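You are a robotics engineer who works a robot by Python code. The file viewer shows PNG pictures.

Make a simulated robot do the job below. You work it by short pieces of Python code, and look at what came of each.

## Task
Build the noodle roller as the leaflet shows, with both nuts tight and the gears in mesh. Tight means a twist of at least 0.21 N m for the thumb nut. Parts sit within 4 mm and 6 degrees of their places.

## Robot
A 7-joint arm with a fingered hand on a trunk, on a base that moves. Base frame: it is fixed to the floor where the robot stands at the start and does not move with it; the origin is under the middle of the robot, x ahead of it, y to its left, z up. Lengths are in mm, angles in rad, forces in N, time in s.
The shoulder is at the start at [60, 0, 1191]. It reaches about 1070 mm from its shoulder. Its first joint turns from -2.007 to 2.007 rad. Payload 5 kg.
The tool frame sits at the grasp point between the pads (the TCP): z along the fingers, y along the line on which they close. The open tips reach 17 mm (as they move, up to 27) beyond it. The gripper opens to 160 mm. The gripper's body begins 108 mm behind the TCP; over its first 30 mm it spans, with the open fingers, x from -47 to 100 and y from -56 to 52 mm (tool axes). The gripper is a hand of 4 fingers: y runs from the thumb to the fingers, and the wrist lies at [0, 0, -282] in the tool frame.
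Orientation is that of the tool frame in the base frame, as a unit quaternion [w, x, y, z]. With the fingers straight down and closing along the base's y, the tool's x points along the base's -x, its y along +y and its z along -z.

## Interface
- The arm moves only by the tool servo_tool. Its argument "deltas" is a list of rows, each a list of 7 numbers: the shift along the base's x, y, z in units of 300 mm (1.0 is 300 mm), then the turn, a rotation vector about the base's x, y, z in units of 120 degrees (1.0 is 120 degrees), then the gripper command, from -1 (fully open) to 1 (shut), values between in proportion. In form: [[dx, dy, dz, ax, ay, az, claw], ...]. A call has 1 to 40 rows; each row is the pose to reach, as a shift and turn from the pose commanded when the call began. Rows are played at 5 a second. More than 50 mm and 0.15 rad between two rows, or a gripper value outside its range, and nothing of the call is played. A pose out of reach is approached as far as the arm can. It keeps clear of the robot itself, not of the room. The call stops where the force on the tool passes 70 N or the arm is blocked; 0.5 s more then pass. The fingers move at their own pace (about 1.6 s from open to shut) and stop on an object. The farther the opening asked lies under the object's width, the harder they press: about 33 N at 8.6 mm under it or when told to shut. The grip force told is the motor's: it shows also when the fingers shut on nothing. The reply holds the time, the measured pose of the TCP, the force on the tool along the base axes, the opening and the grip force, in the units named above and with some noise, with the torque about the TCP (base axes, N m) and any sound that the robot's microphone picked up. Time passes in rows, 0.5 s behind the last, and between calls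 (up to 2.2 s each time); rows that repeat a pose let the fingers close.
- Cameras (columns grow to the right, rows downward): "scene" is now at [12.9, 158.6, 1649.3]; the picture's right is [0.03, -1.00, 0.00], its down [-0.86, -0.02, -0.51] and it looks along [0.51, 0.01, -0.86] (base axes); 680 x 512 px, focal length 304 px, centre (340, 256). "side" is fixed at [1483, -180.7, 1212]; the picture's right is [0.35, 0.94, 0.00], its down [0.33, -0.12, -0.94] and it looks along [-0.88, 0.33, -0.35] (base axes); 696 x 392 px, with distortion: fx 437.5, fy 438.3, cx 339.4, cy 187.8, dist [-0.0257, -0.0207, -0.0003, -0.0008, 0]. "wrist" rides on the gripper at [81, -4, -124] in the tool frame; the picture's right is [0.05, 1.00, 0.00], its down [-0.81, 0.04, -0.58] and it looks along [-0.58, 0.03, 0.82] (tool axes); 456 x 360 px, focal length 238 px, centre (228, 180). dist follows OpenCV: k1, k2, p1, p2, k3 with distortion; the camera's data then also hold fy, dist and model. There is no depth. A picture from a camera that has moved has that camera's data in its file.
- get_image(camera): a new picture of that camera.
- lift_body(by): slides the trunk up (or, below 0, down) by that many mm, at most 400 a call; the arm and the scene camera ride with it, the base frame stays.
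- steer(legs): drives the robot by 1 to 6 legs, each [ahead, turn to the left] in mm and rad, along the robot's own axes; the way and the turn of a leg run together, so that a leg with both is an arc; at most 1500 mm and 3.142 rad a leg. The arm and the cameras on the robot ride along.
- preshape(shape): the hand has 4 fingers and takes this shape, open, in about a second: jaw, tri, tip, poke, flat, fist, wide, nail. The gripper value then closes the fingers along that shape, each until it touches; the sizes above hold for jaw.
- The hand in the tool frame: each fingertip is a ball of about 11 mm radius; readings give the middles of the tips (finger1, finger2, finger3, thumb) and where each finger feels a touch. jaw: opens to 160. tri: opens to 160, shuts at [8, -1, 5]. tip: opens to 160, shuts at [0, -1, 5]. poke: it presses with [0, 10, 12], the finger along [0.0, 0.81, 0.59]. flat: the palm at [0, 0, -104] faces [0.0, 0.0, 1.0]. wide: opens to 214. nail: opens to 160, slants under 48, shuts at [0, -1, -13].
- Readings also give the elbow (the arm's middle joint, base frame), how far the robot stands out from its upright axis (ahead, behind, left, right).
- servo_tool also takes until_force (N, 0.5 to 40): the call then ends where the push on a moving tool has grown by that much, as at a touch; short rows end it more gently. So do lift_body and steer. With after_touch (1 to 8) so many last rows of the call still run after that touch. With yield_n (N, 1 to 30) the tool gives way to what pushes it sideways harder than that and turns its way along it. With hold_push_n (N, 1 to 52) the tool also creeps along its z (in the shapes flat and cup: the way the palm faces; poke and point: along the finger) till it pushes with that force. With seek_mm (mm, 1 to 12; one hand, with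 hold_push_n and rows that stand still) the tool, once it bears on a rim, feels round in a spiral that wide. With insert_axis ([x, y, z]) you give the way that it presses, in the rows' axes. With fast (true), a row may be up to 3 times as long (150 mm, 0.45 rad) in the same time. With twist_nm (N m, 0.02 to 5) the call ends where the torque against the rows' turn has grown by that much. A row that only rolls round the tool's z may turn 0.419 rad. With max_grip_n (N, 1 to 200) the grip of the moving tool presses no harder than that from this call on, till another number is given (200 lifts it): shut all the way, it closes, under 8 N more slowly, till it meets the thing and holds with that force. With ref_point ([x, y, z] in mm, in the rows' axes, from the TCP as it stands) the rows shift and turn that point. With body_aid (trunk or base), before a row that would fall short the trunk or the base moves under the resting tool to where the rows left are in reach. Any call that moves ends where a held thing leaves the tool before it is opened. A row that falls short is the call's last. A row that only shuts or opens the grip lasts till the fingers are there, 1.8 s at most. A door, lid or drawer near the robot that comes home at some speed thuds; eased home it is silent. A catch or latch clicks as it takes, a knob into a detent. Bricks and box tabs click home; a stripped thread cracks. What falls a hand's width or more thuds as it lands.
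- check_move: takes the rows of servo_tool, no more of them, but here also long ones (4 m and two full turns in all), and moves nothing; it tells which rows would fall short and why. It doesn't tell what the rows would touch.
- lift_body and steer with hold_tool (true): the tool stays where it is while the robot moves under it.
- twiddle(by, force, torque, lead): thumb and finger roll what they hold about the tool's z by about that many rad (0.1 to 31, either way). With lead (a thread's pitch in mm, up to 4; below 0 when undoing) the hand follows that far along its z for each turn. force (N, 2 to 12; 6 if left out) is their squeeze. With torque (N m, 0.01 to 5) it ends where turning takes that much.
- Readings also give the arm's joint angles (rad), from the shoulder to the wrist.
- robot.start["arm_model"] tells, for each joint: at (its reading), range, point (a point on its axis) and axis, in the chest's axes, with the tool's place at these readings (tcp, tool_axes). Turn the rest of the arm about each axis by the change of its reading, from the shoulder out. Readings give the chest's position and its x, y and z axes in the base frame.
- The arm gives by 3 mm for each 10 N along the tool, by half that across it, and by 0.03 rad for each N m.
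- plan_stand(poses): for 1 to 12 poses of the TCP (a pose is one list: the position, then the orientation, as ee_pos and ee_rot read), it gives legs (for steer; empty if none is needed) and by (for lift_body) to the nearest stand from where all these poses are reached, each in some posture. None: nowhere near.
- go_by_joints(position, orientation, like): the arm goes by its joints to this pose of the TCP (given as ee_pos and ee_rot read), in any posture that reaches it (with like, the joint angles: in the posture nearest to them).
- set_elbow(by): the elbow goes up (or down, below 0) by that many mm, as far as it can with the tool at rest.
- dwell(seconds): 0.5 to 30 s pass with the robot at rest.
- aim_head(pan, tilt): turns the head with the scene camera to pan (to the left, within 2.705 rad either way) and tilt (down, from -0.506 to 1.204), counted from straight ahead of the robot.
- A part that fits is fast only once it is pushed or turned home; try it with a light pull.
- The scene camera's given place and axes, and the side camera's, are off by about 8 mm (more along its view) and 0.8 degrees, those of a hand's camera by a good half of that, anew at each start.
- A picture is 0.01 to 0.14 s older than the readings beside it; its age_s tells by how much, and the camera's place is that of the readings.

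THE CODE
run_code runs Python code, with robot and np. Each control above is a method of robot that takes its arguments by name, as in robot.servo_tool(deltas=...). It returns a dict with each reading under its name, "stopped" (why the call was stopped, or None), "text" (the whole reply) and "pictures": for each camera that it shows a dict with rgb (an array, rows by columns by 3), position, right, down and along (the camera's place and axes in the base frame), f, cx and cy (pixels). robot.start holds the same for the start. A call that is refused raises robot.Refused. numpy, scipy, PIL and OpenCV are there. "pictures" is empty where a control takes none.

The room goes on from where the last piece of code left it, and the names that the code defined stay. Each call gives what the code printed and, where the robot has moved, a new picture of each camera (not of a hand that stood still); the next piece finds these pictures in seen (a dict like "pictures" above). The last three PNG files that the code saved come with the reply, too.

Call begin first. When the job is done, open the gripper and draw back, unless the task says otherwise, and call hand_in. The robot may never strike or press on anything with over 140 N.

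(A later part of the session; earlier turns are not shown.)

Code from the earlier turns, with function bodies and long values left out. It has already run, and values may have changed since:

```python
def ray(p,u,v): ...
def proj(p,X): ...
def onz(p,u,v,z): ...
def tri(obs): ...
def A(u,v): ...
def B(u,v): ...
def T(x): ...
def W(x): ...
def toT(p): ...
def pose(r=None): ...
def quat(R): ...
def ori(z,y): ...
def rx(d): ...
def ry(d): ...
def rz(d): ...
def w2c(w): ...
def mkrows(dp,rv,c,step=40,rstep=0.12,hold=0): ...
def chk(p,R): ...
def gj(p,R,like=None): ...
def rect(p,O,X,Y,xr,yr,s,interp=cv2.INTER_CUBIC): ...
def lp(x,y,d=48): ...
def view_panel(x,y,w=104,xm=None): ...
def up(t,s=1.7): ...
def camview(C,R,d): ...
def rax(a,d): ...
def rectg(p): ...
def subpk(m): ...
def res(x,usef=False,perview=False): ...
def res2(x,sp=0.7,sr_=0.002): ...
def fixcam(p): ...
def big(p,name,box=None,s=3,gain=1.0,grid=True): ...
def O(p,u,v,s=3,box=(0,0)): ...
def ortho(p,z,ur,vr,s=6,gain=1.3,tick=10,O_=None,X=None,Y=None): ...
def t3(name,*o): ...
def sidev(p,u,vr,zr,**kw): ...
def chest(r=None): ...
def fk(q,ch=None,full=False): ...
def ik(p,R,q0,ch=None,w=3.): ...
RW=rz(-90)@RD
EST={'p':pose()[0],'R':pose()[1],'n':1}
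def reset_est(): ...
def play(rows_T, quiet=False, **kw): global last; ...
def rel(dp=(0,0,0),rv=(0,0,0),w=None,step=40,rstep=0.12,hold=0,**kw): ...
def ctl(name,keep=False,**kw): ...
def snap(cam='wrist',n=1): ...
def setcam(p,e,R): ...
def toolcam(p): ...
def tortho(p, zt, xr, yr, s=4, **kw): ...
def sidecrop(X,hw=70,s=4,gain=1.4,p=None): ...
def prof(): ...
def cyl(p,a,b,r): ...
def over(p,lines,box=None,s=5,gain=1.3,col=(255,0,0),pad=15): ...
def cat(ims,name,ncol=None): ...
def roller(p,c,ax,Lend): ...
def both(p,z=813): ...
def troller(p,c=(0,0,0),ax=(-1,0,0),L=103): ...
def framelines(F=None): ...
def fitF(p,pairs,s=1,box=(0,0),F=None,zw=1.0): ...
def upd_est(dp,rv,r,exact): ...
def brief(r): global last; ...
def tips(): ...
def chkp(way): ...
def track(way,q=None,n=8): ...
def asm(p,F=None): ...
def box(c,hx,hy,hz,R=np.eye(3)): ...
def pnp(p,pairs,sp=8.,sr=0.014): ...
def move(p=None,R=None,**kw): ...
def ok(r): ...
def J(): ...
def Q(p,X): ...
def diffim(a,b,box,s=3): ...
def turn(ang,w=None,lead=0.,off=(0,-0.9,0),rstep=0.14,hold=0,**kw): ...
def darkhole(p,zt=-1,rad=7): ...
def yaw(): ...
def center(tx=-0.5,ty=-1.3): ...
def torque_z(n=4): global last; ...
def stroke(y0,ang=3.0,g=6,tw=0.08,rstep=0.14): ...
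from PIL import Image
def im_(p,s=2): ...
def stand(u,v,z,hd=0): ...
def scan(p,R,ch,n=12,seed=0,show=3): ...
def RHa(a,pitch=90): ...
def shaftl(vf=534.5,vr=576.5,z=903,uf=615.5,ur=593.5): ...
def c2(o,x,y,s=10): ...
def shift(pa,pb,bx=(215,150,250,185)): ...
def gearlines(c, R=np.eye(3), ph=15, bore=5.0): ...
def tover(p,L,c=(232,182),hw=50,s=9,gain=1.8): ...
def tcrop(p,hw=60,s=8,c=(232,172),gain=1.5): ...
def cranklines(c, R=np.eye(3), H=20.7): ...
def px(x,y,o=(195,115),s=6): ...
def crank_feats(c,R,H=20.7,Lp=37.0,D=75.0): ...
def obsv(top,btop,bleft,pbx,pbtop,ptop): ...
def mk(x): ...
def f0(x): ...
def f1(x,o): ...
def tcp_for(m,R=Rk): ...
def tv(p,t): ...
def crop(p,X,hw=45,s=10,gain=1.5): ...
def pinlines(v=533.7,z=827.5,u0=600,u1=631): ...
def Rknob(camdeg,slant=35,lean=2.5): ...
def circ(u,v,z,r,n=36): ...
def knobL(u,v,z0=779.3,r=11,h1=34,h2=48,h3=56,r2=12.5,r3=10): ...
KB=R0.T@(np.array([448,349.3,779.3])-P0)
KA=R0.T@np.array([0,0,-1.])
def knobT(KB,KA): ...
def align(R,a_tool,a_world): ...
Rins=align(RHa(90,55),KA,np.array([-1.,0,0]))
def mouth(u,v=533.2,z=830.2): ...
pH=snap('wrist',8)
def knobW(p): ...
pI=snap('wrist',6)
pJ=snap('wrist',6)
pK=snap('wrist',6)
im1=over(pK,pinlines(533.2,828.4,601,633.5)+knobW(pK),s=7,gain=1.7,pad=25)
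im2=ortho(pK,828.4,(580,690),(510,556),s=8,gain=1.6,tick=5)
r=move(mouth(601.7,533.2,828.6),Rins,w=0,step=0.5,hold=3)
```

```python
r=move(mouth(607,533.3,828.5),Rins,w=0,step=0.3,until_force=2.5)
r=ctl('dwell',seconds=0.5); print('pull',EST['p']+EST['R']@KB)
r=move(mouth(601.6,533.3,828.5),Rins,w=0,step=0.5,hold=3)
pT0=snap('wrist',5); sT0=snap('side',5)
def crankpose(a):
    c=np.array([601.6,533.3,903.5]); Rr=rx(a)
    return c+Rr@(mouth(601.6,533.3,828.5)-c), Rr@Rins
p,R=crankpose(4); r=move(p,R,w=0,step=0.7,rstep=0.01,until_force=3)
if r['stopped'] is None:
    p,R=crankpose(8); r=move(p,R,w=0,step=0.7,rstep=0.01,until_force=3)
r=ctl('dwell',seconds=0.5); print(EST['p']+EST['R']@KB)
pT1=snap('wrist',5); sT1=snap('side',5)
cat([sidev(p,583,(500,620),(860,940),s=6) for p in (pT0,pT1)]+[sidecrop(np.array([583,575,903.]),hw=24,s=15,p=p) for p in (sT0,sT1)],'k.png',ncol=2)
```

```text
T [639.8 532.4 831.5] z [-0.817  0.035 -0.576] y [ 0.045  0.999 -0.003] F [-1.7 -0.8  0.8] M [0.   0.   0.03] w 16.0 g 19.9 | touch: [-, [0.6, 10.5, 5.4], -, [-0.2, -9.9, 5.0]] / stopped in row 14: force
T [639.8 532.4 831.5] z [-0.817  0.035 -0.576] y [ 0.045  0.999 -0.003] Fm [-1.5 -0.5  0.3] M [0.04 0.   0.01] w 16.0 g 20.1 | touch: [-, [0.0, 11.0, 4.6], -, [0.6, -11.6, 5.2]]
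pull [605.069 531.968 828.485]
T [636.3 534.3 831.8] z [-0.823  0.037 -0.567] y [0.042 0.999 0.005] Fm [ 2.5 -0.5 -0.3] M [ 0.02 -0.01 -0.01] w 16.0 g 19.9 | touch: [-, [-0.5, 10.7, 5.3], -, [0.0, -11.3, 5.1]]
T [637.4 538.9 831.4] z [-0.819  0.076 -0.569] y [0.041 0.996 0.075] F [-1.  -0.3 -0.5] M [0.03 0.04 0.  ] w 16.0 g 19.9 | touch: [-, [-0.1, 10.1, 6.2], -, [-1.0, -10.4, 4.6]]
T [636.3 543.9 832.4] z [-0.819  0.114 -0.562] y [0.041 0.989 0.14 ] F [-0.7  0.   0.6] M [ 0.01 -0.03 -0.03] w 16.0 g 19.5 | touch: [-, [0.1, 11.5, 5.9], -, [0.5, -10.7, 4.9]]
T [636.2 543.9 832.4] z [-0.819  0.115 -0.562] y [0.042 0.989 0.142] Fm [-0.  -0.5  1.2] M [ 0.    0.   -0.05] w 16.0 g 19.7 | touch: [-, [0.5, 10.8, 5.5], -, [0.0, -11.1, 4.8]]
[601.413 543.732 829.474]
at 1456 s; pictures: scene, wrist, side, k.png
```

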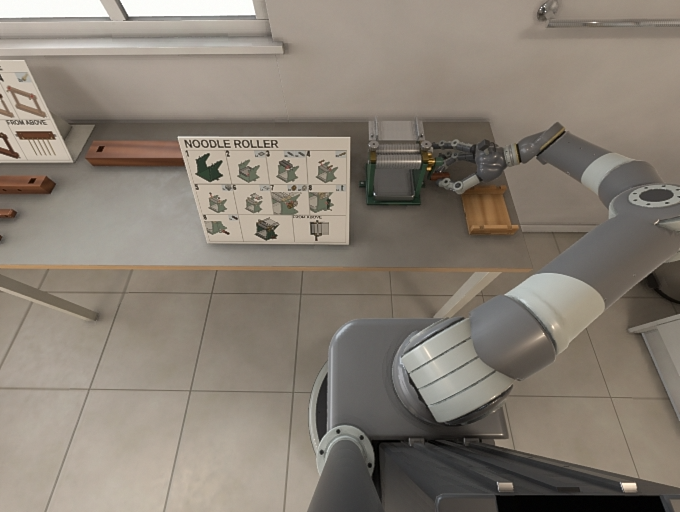

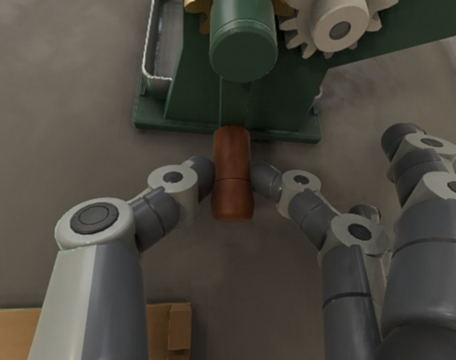

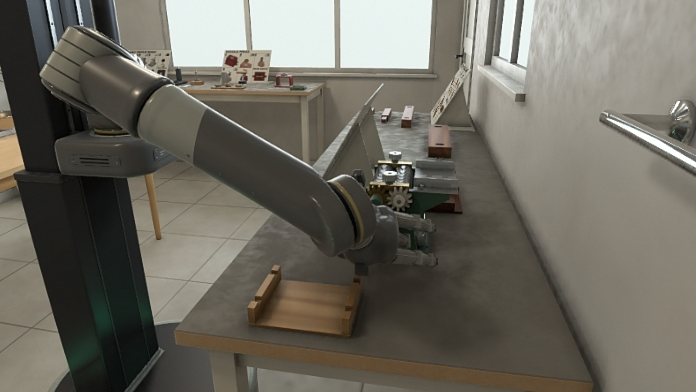

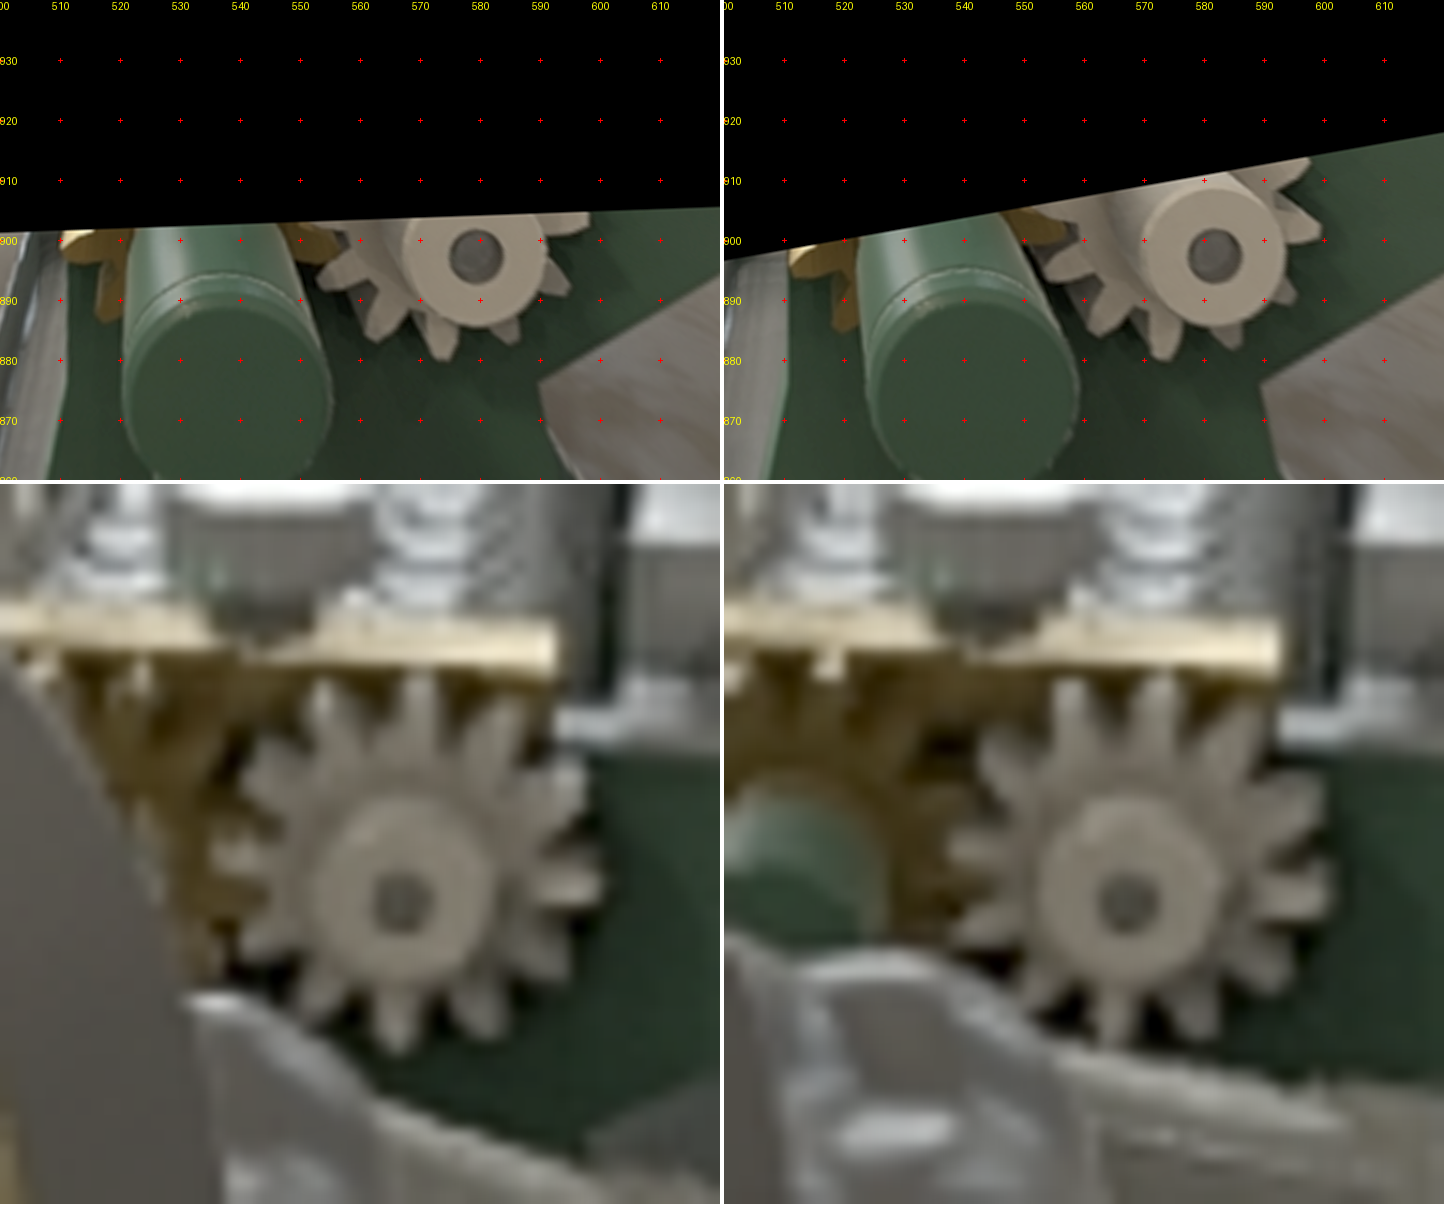

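```python
for a in (4,0):
    p,R=crankpose(a); r=move(p,R,w=0,step=0.7,rstep=0.01,until_force=4)
r=move(mouth(600,533.3,828.5),Rins,w=0,step=0.4,until_force=3)
r=ctl('dwell',seconds=0.5); print('in',EST['p']+EST['R']@KB)
pU0=snap('wrist',8)
r=move(mouth(603,533.3,828.5),Rins,w=0,step=0.4,hold=3); print(EST['p']+EST['R']@KB)
pU1=snap('wrist',8)
r=move(mouth(605,533.3,828.5),Rins,w=0,step=0.3,until_force=2.5)
r=ctl('dwell',seconds=0.5); print('pull',EST['p']+EST['R']@KB)
pU2=snap('wrist',8)
def cr(p,box=(150,0,400,230),s=3,g=1.7):
    a=p['rgb'][box[1]:box[3],box[0]:box[2]]; a=np.clip(255*(a/255.)**(1/g),0,255).astype(np.uint8)
    return Image.fromarray(a).resize((a.shape[1]*s,a.shape[0]*s),Image.BICUBIC)
cat([cr(p) for p in (pU0,pU2)],'k.png')
for nm,bx in dict(hub=(210,20,282,86),base=(150,95,200,140),white=(290,0,380,55),knob=(212,165,256,225),kmouth=(212,120,254,145)).items():
    print(nm,shift(pU0,pU1,bx),shift(pU0,pU2,bx))
```

```text
T [635.9 538.9 832.3] z [-0.82   0.078 -0.567] y [0.047 0.997 0.069] F [ 0.9 -0.6  0.6] M [0.04 0.01 0.02] w 16.0 g 19.6 | touch: [-, [0.5, 11.1, 4.4], -, [-0.5, -10.7, 5.2]]
T [636.4 533.5 831.1] z [-0.818  0.033 -0.574] y [ 0.042  0.999 -0.002] F [-1.3 -0.9  1.2] M [ 0.07  0.02 -0.03] w 16.0 g 20.2 | touch: [-, [0.2, 11.8, 6.7], -, [-0.2, -10.5, 4.8]]
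T [636.2 533.3 831.1] z [-0.816  0.034 -0.576] y [ 0.043  0.999 -0.002] F [ 1.  -0.5  1.2] M [-0.03 -0.03 -0.03] w 16.0 g 20.2 | touch: [-, [0.0, 11.1, 5.6], -, [0.7, -11.0, 5.4]]
T [636.1 533.2 831.1] z [-0.818  0.034 -0.574] y [ 0.043  0.999 -0.003] Fm [ 1.9 -0.1  0.8] M [ 0.01 -0.    0.  ] w 16.0 g 19.7 | touch: [-, [0.0, 10.7, 6.4], -, [-0.6, -10.8, 4.9]]
in [601.324 532.681 828.152]
T [636.2 533.4 831.2] z [-0.817  0.04  -0.576] y [0.044 0.999 0.007] Fm [ 0.8 -0.1  0.1] M [ 0.   -0.02 -0.05] w 16.0 g 20.0 | touch: [-, [-0.3, 10.8, 6.1], -, [-1.1, -10.9, 5.0]]
[602.225 533.102 828.337]
T [636.4 533.5 831.1] z [-0.817  0.04  -0.576] y [0.044 0.999 0.007] F [-1.4 -1.   1. ] M [ 0.01  0.03 -0.01] w 16.0 g 20.1 | touch: [-, [-0.2, 11.1, 5.7], -, [-0.4, -11.0, 5.1]] / stopped in row 4: force
T [636.4 533.5 831.1] z [-0.817  0.04  -0.576] y [0.044 0.999 0.007] Fm [-0.9 -0.5  1.2] M [ 0.    0.01 -0.05] w 16.0 g 19.9 | touch: [-, [1.0, 11.1, 5.3], -, [-0.5, -10.9, 4.8]]
pull [601.621 533.008 828.074]
hub (array([ 1.15, -0.11], dtype=float32), 0.994) (array([ 0.87, -0.58], dtype=float32), 0.994)
base (array([-0.51, -0.42], dtype=float32), 0.988) (array([-0.85, -0.24], dtype=float32), 0.991)
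white (array([0.37, 0.66], dtype=float32), 0.996) (array([0.  , 0.38], dtype=float32), 0.997)
knob (array([ 0.07, -0.17], dtype=float32), 0.994) (array([ 0.03, -0.32], dtype=float32), 0.993)
kmouth (array([ 0.01, -0.15], dtype=float32), 0.984) (array([-0.05, -0.26], dtype=float32), 0.982)
at 1465 s; pictures: scene, wrist, side, k.png
```

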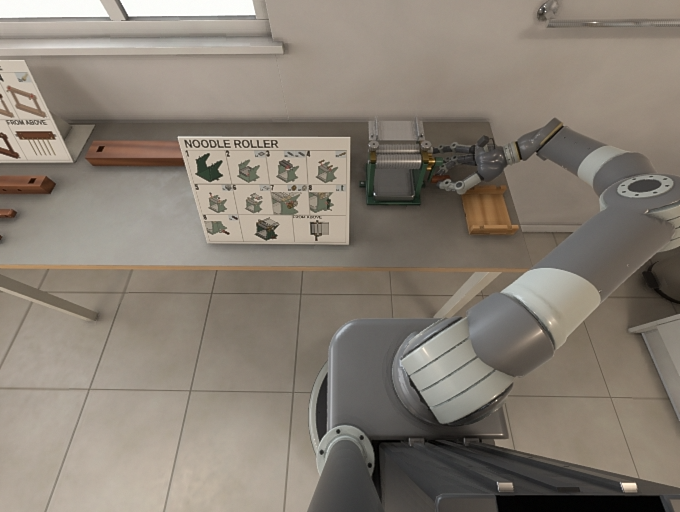

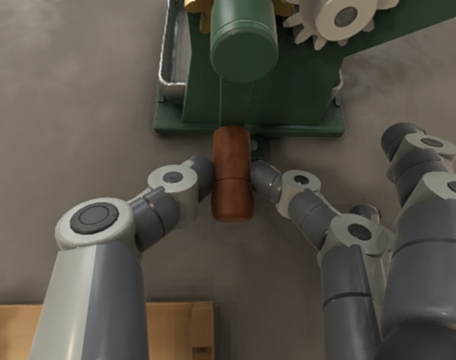

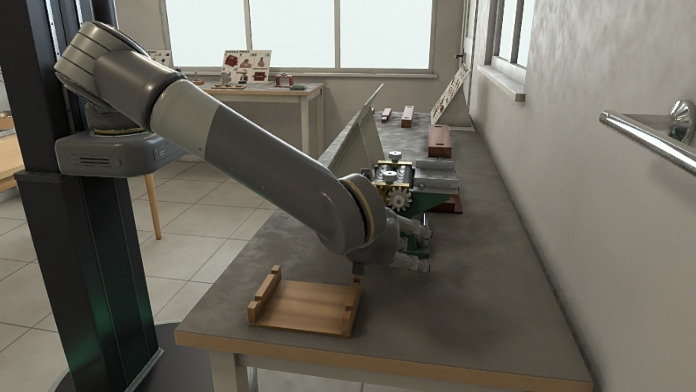

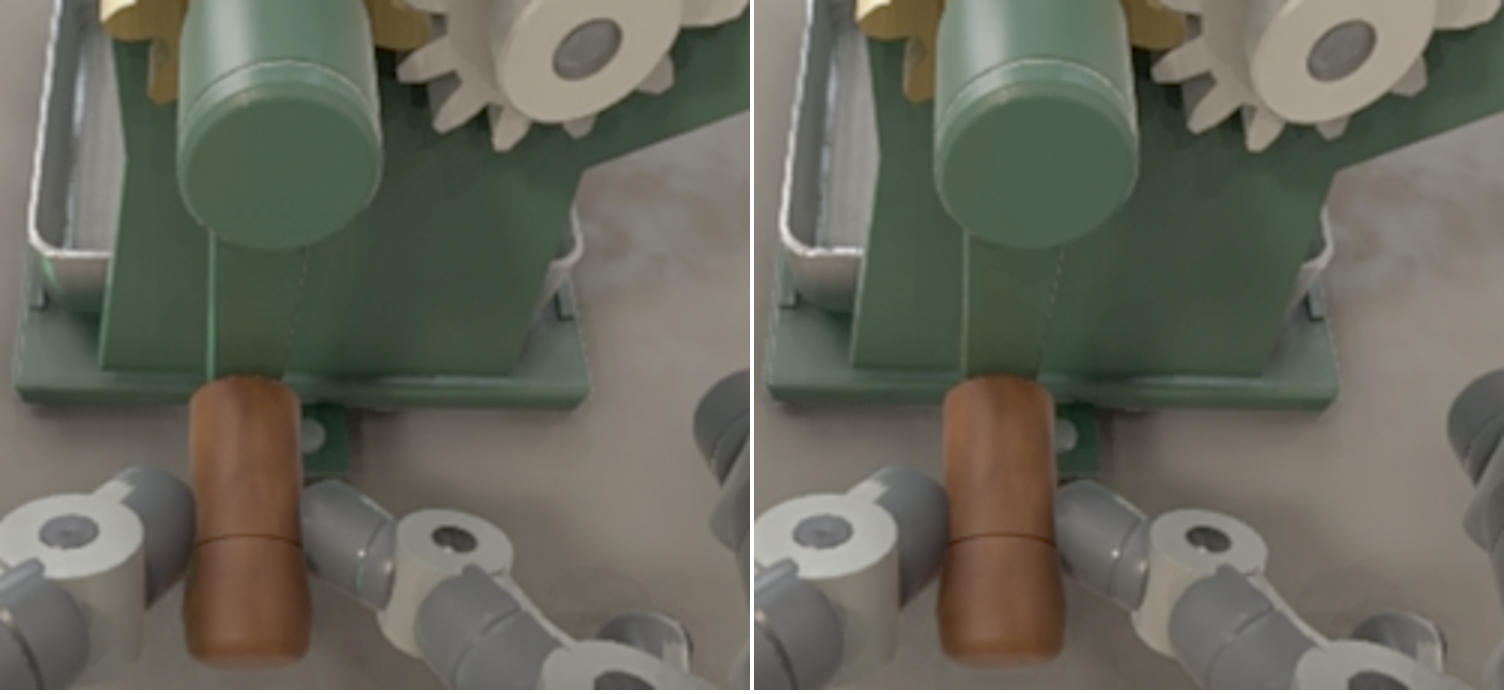

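```python
r=move(mouth(606,533.3,828.5),Rins,w=0,step=0.3,until_force=2)
r=ctl('dwell',seconds=0.5); print('pull',EST['p']+EST['R']@KB)
pU3=snap('wrist',8)
cat([cr(p) for p in (pU0,pU3)],'k.png')
for nm,bx in dict(hub=(210,20,282,86),base=(150,95,200,140),base2=(300,105,350,140),white=(290,0,380,55),brass=(182,0,212,36),knob=(212,165,256,225),kmouth=(212,120,254,145)).items():
    print(nm,shift(pU0,pU3,bx))
```

```text
T [639.3 534.1 830.7] z [-0.821  0.036 -0.57 ] y [ 0.044  0.999 -0.   ] F [-0.3  0.5  0.4] M [ 0.02 -0.03 -0.02] w 16.1 g 20.2 | touch: [-, [-0.4, 9.7, 5.0], -, [0.4, -11.5, 5.0]] / stopped in row 11: force
T [639.3 534.1 830.7] z [-0.821  0.036 -0.57 ] y [ 0.044  0.999 -0.   ] Fm [0.4 0.  0.5] M [-0.03 -0.03  0.03] w 16.1 g 19.4 | touch: [-, [-0.2, 11.5, 4.7], -, [-0.1, -11.4, 5.0]]
pull [604.513 533.575 827.94 ]
hub (array([-0.2 , -0.92], dtype=float32), 0.996)
base (array([-0.29, -1.84], dtype=float32), 0.993)
base2 (array([-1.37, -1.8 ], dtype=float32), 0.991)
white (array([-1.85, -3.59], dtype=float32), 0.981)
brass (array([-0.01, -0.12], dtype=float32), 0.991)
knob (array([ 0.02, -0.22], dtype=float32), 0.997)
kmouth (array([-0.19, -0.49], dtype=float32), 0.984)
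at 1469 s; pictures: scene, wrist, side, k.png
```

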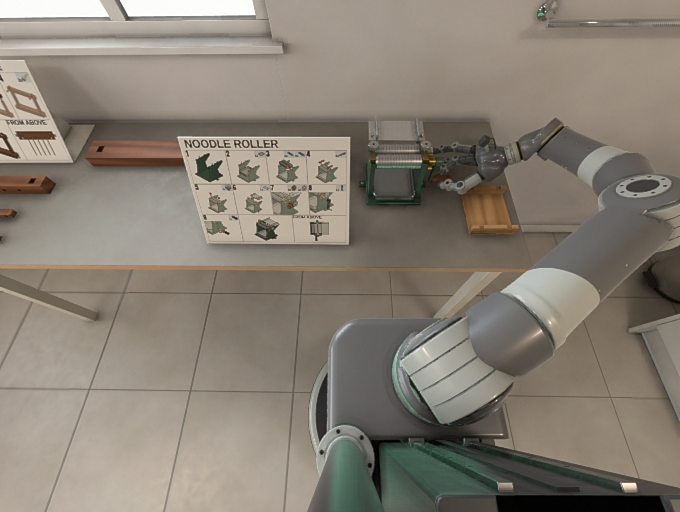

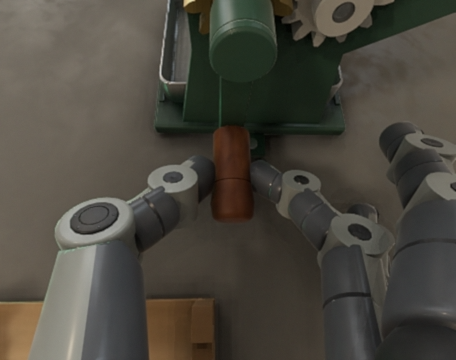

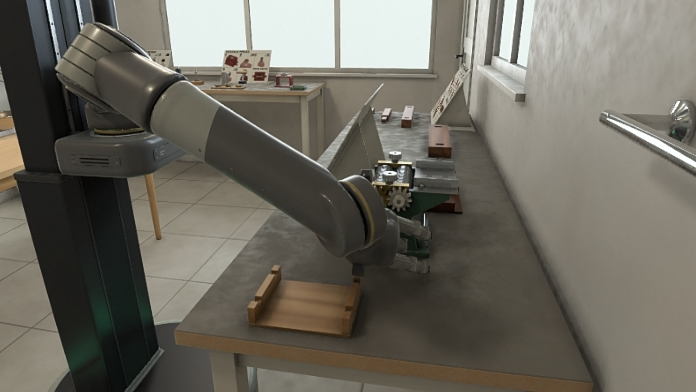

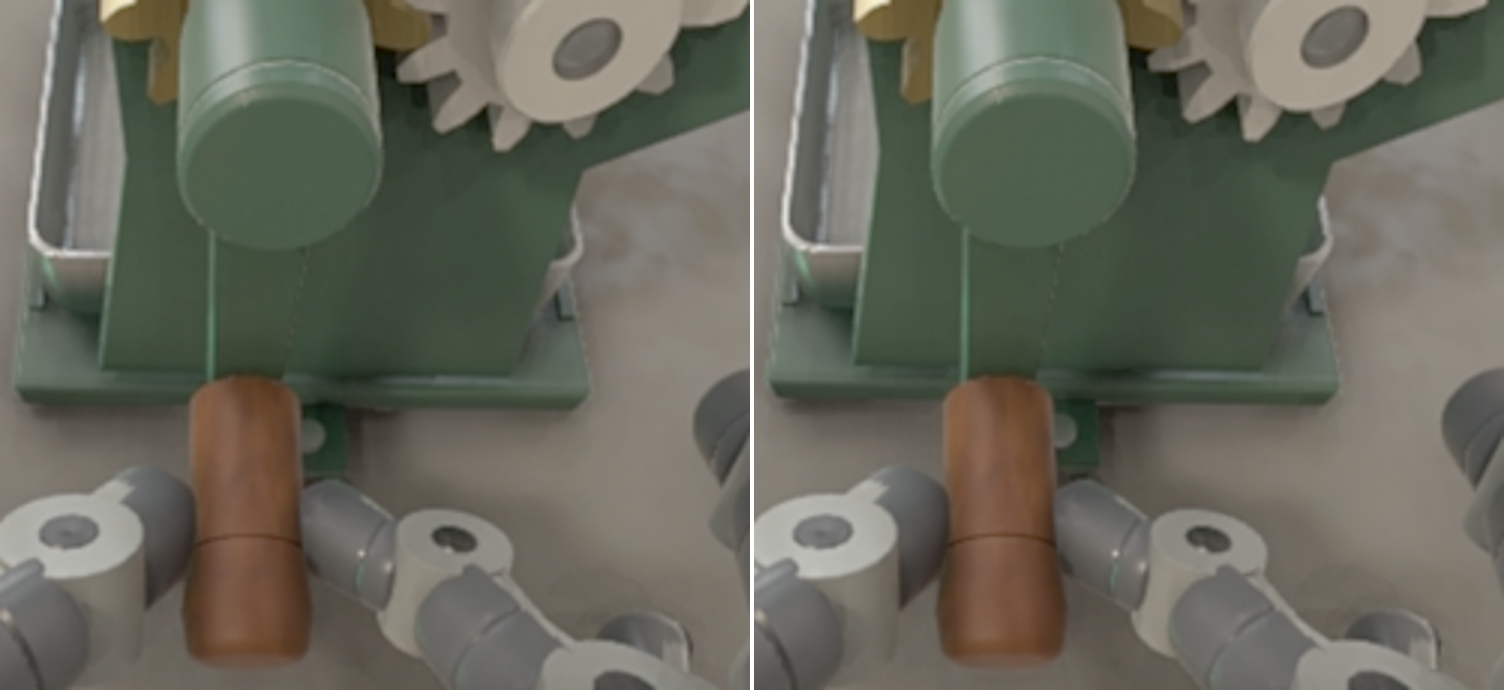

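```python
r=move(mouth(601.6,533.3,828.5),Rins,w=0,step=0.4,until_force=5,hold=2)
r=ctl('dwell',seconds=0.5); print('in',EST['p']+EST['R']@KB)
pU4=snap('wrist',6)
for nm,bx in dict(hub=(210,20,282,86),base=(150,95,200,140),white=(290,0,380,55),brass=(182,0,212,36)).items():
    print(nm,shift(pU0,pU4,bx))
r=move(mouth(601.6,533.3,828.5),Rins,w=42,hold=4)
tips()
r=move(np.array([668,533.8,868.]),Rins,w=42,step=6,until_force=3,hold=1)
pU5=snap('wrist',6)
im_(pU5,2).save('k.png')
```

```text
T [635.5 534.8 831. ] z [-0.821  0.033 -0.571] y [ 0.04   0.999 -0.001] Fm [ 2.7  0.1 -1.5] M [ 0.02 -0.01 -0.05] w 16.1 g 20.0 | touch: [-, [0.2, 11.6, 4.7], -, [-0.7, -10.9, 5.1]]
T [635.5 534.8 831. ] z [-0.821  0.033 -0.571] y [ 0.04   0.999 -0.001] Fm [ 2.3 -0.3 -0.7] M [0.01 0.03 0.02] w 16.1 g 19.8 | touch: [-, [-0.1, 10.5, 6.0], -, [-0.7, -11.0, 4.7]]
in [600.692 534.194 828.202]
hub (array([-0.61, -0.19], dtype=float32), 0.994)
base (array([-0.55,  0.7 ], dtype=float32), 0.985)
white (array([-1.38,  0.51], dtype=float32), 0.996)
brass (array([-0.43,  0.72], dtype=float32), 0.991)
T [634.1 533.1 833.9] z [-0.817  0.039 -0.575] y [ 0.047  0.999 -0.   ] Fm [ 0.4  0.1 -0.1] M [-0.05 -0.01 -0.01] w 41.2 g 0.0 | 
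tips [[30.2, 123.1, -12.9], [0.1, 31.5, 7.4], [-30.1, 121.6, -12.8], [0.4, -33.9, 4.5]]
T [669.9 533.9 867.4] z [-0.817  0.039 -0.575] y [ 0.047  0.999 -0.   ] F [ 0.   0.1 -0.2] M [-0.   -0.01  0.01] w 41.2 g 0.1 |
at 1475 s; pictures: scene, wrist, side, k.png
```

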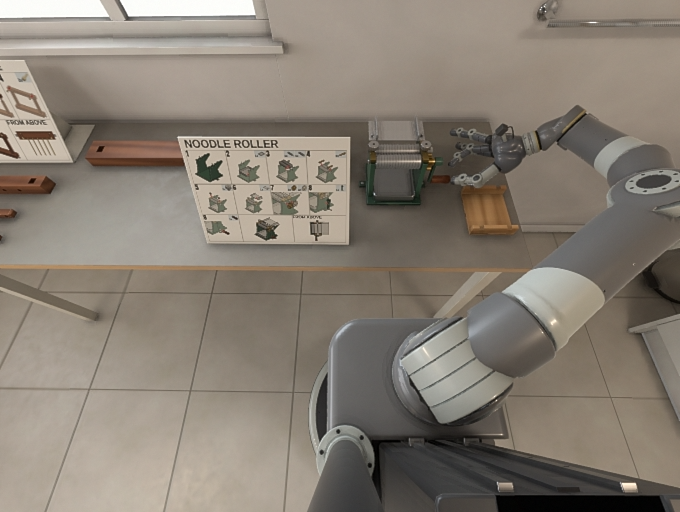

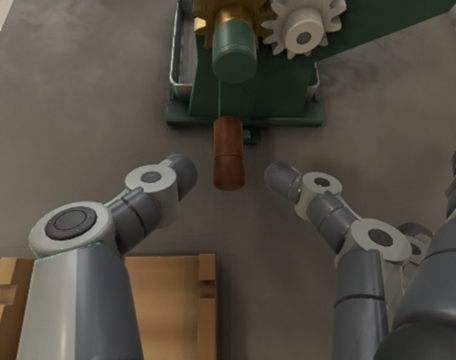

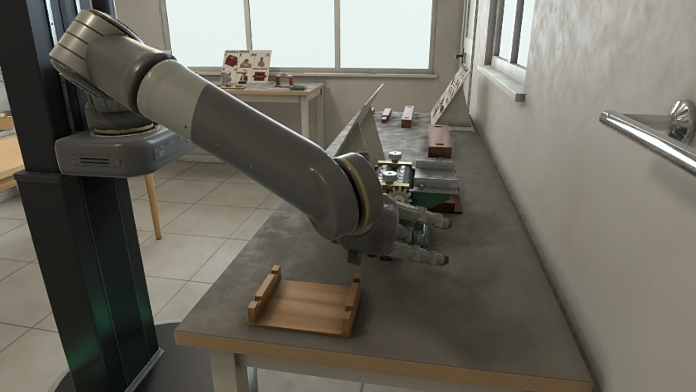

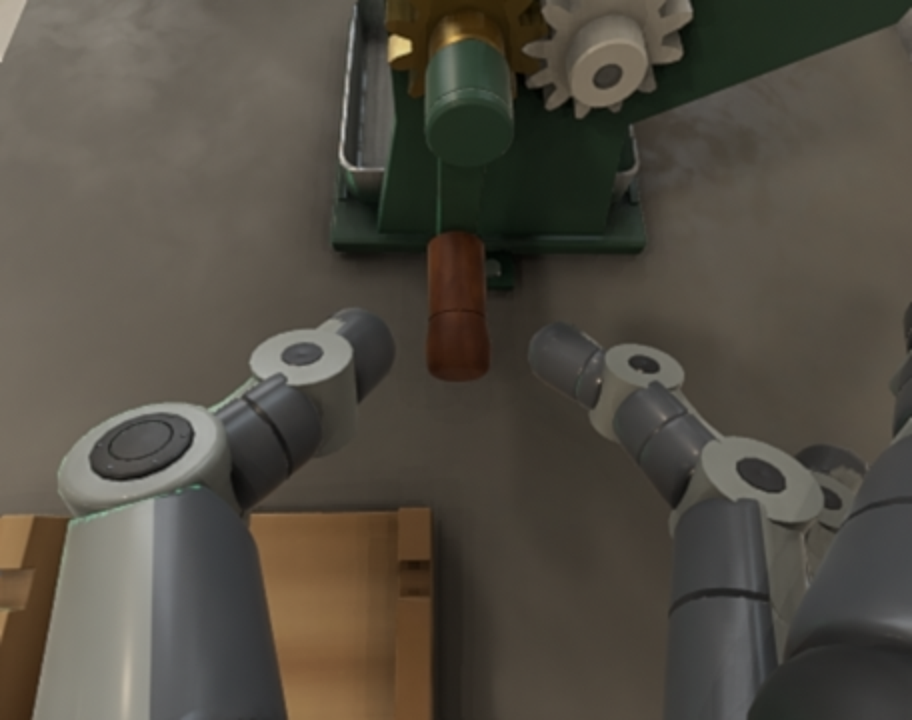

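```python
r=move(np.array([680,550,930.]),Rins,w=70,step=15,until_force=4,hold=2)
pV1=snap('wrist',6)
r=move(np.array([660,540,1000.]),ry(30)@RW,w=90,step=15,rstep=0.07,until_force=4,hold=2)
pV2=snap('wrist',6)
r=move(np.array([490,560,1040.]),ry(-5)@RW,w=110,step=20,rstep=0.07,until_force=4,hold=2)
pV3=snap('wrist',6); J()
cr(pV1,(100,0,456,220),4).save('k1.png'); cr(pV2,(100,0,456,240),4).save('k2.png'); cr(pV3,(60,30,420,290),4).save('k3.png')
```

```text
T [681.  549.3 930.8] z [-0.818  0.036 -0.574] y [ 0.046  0.999 -0.002] Fm [ 0.1 -0.1  0.5] M [ 0.    0.01 -0.02] w 69.4 g 0.0 | 
T [659.1 539.  999.3] z [-0.501  0.    -0.866] y [ 0.004  1.    -0.002] Fm [ 0.   0.2 -0.1] M [-0.01  0.02 -0.01] w 89.1 g 0.1 | 
T [ 490.7  561.  1040.5] z [ 0.091  0.001 -0.996] y [-0.002  1.     0.   ] Fm [-0.1 -0.1  0.3] M [ 0.03  0.01 -0.02] w 107.0 g 0.0 | 
J [0.433, 0.632, 0.728, 1.384, -0.97, 1.564, -0.106] elbow [ 576.  191. 1398.] chest [ 497. -113. 1103.]
at 1489 s; pictures: scene, wrist, side, k1.png, k2.png, k3.png
```

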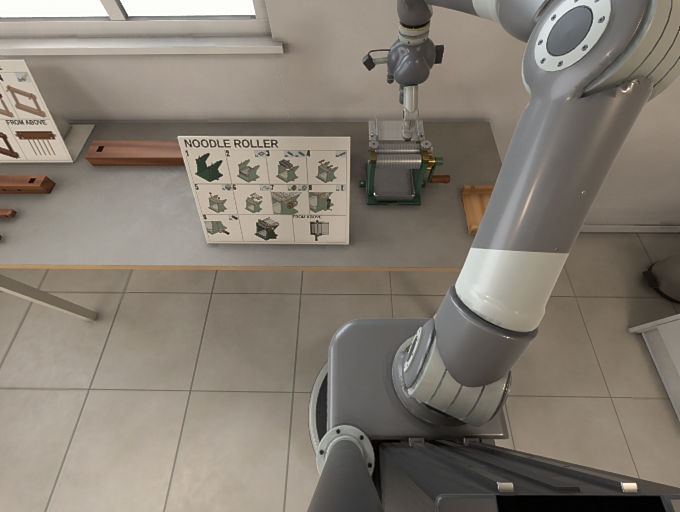

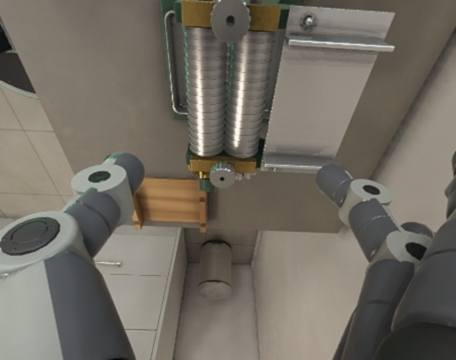

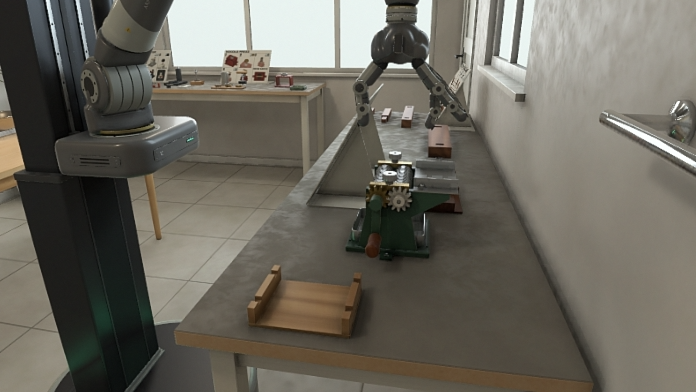

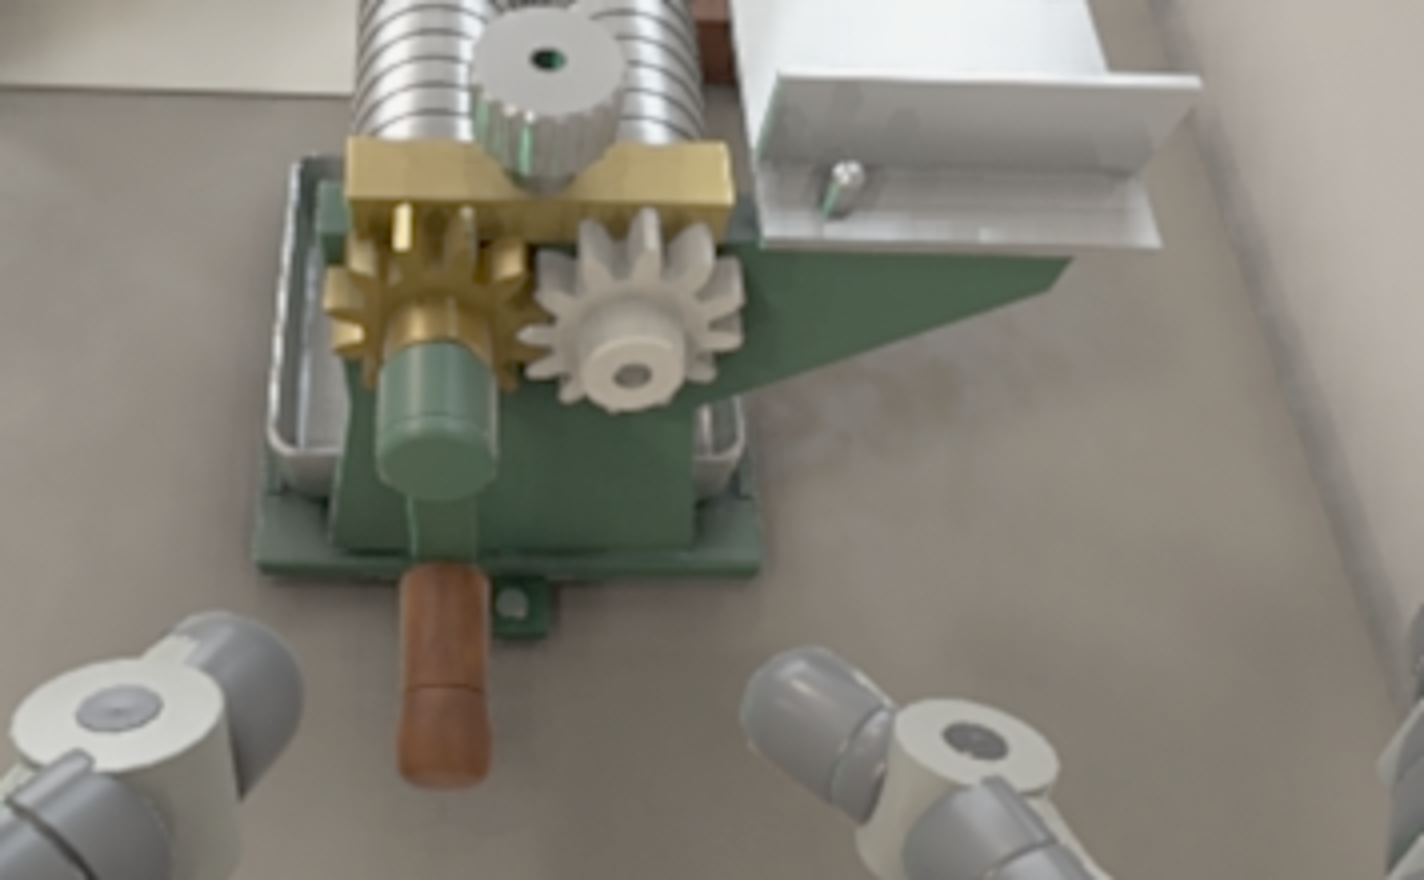

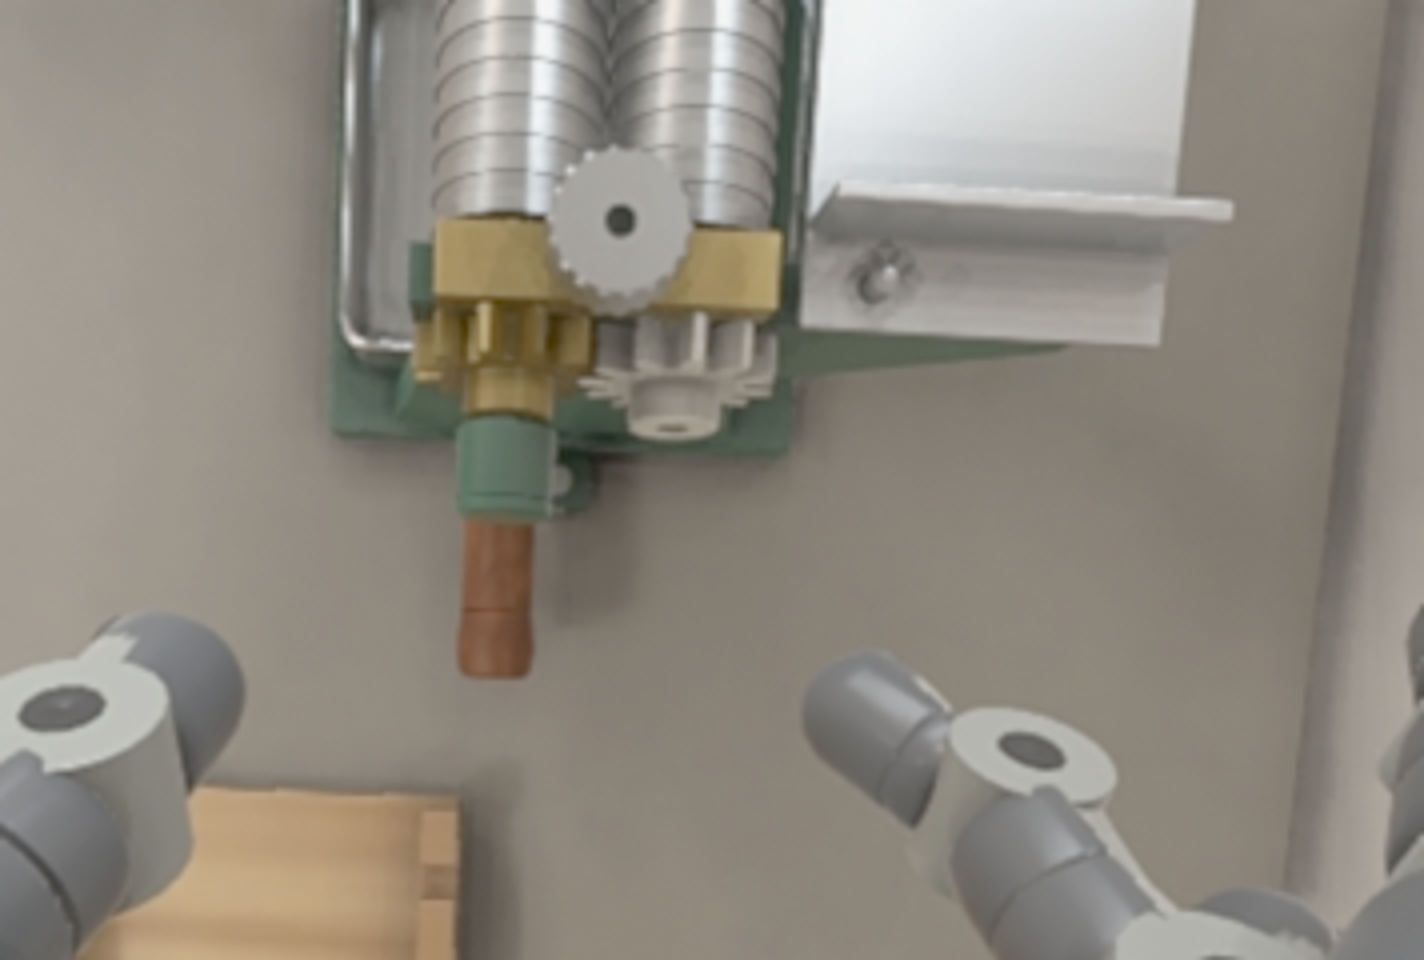

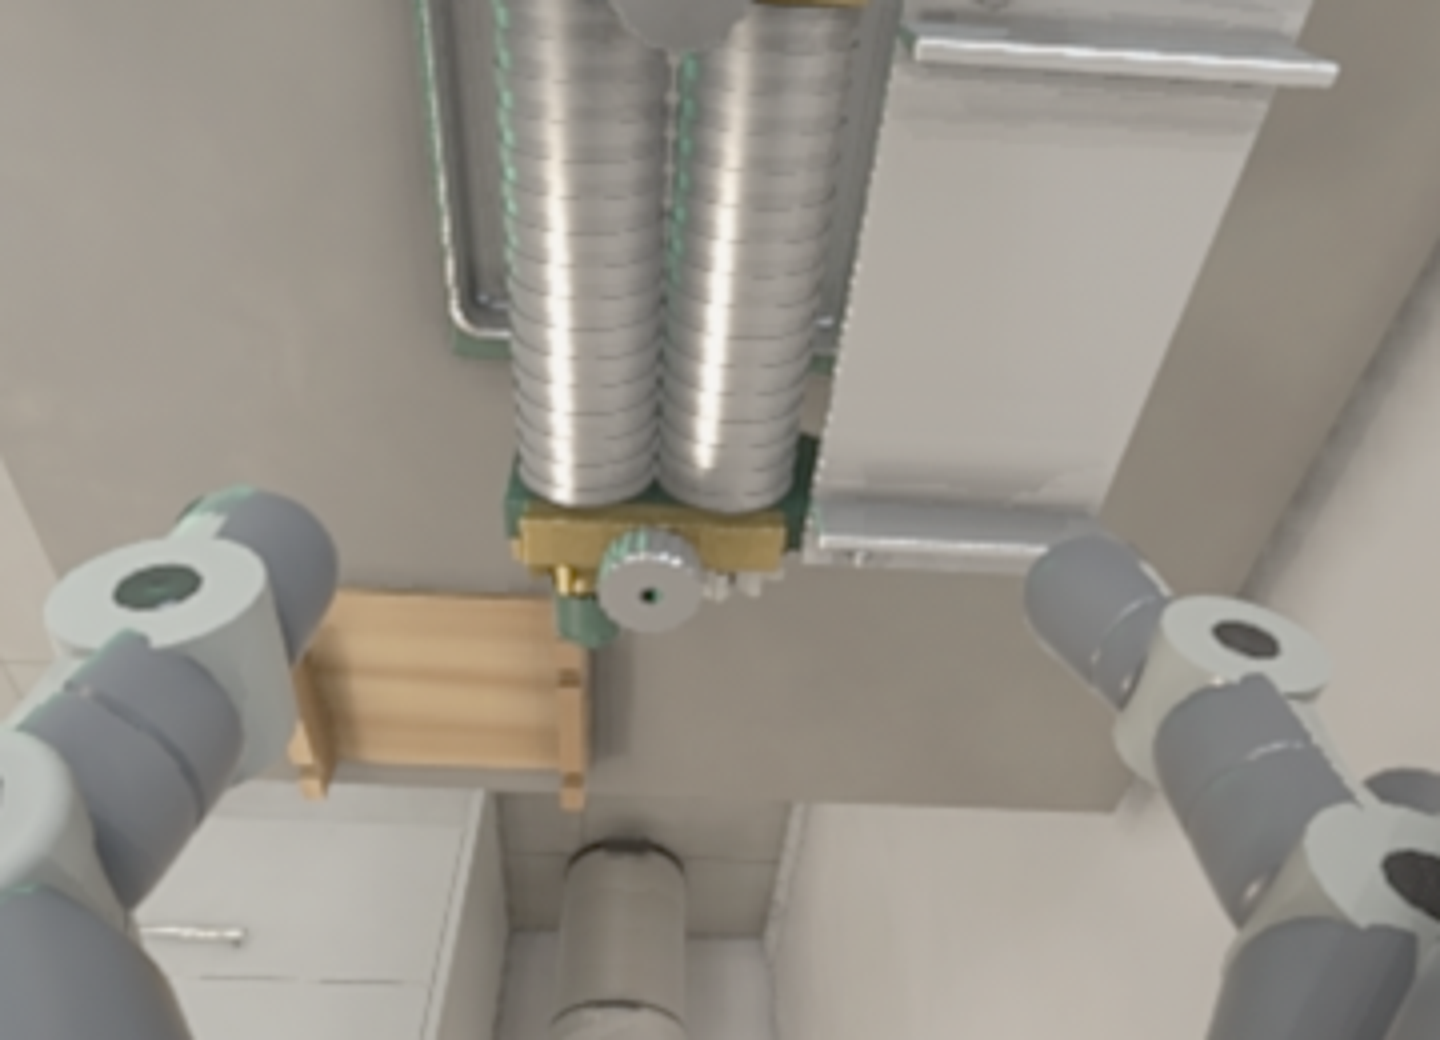

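```python
r=move(np.array([600,380,1100.]),RW,w=110,step=25,rstep=0.07,until_force=5,hold=1)
r=move(np.array([640,330,1120.]),RW,w=160,step=25,until_force=5,hold=6); J()
r=ctl('dwell',seconds=3)
ps2=snap('side',5)
a0=robot.start['pictures']['side']['rgb']; a1=ps2['rgb']
cat([Image.fromarray(a).crop((170,60,560,392)).resize((936,797),Image.BICUBIC) for a in (a0,a1)],'k1.png')
pc2=snap('scene',5)
Image.fromarray(pc2['rgb']).crop((170,100,540,270)).resize((1480,680),Image.BICUBIC).save('k2.png')
```

```text
T [ 598.7  379.6 1099.8] z [-0.001  0.004 -1.   ] y [-0.002  1.     0.004] F [-0.4 -0.  -0.2] M [-0.03  0.04  0.03] w 107.0 g 0.0 | 
T [ 640.2  330.1 1120.1] z [-0.001  0.004 -1.   ] y [-0.002  1.     0.004] Fm [ 0.  -0.2 -0.1] M [-0.   -0.01 -0.02] w 159.4 g 0.0 | 
J [1.112, -0.058, 0.712, 1.948, -0.38, 1.464, -0.826] elbow [ 491.  -25. 1494.] chest [ 496. -113. 1105.]
T [ 640.2  330.  1120.1] z [-0.001  0.004 -1.   ] y [-0.002  1.     0.004] Fm [0.  0.2 0.2] M [-0.03  0.02  0.02] w 159.4 g 0.1 |
at 1506 s; pictures: scene, wrist, side, k1.png, k2.png
```

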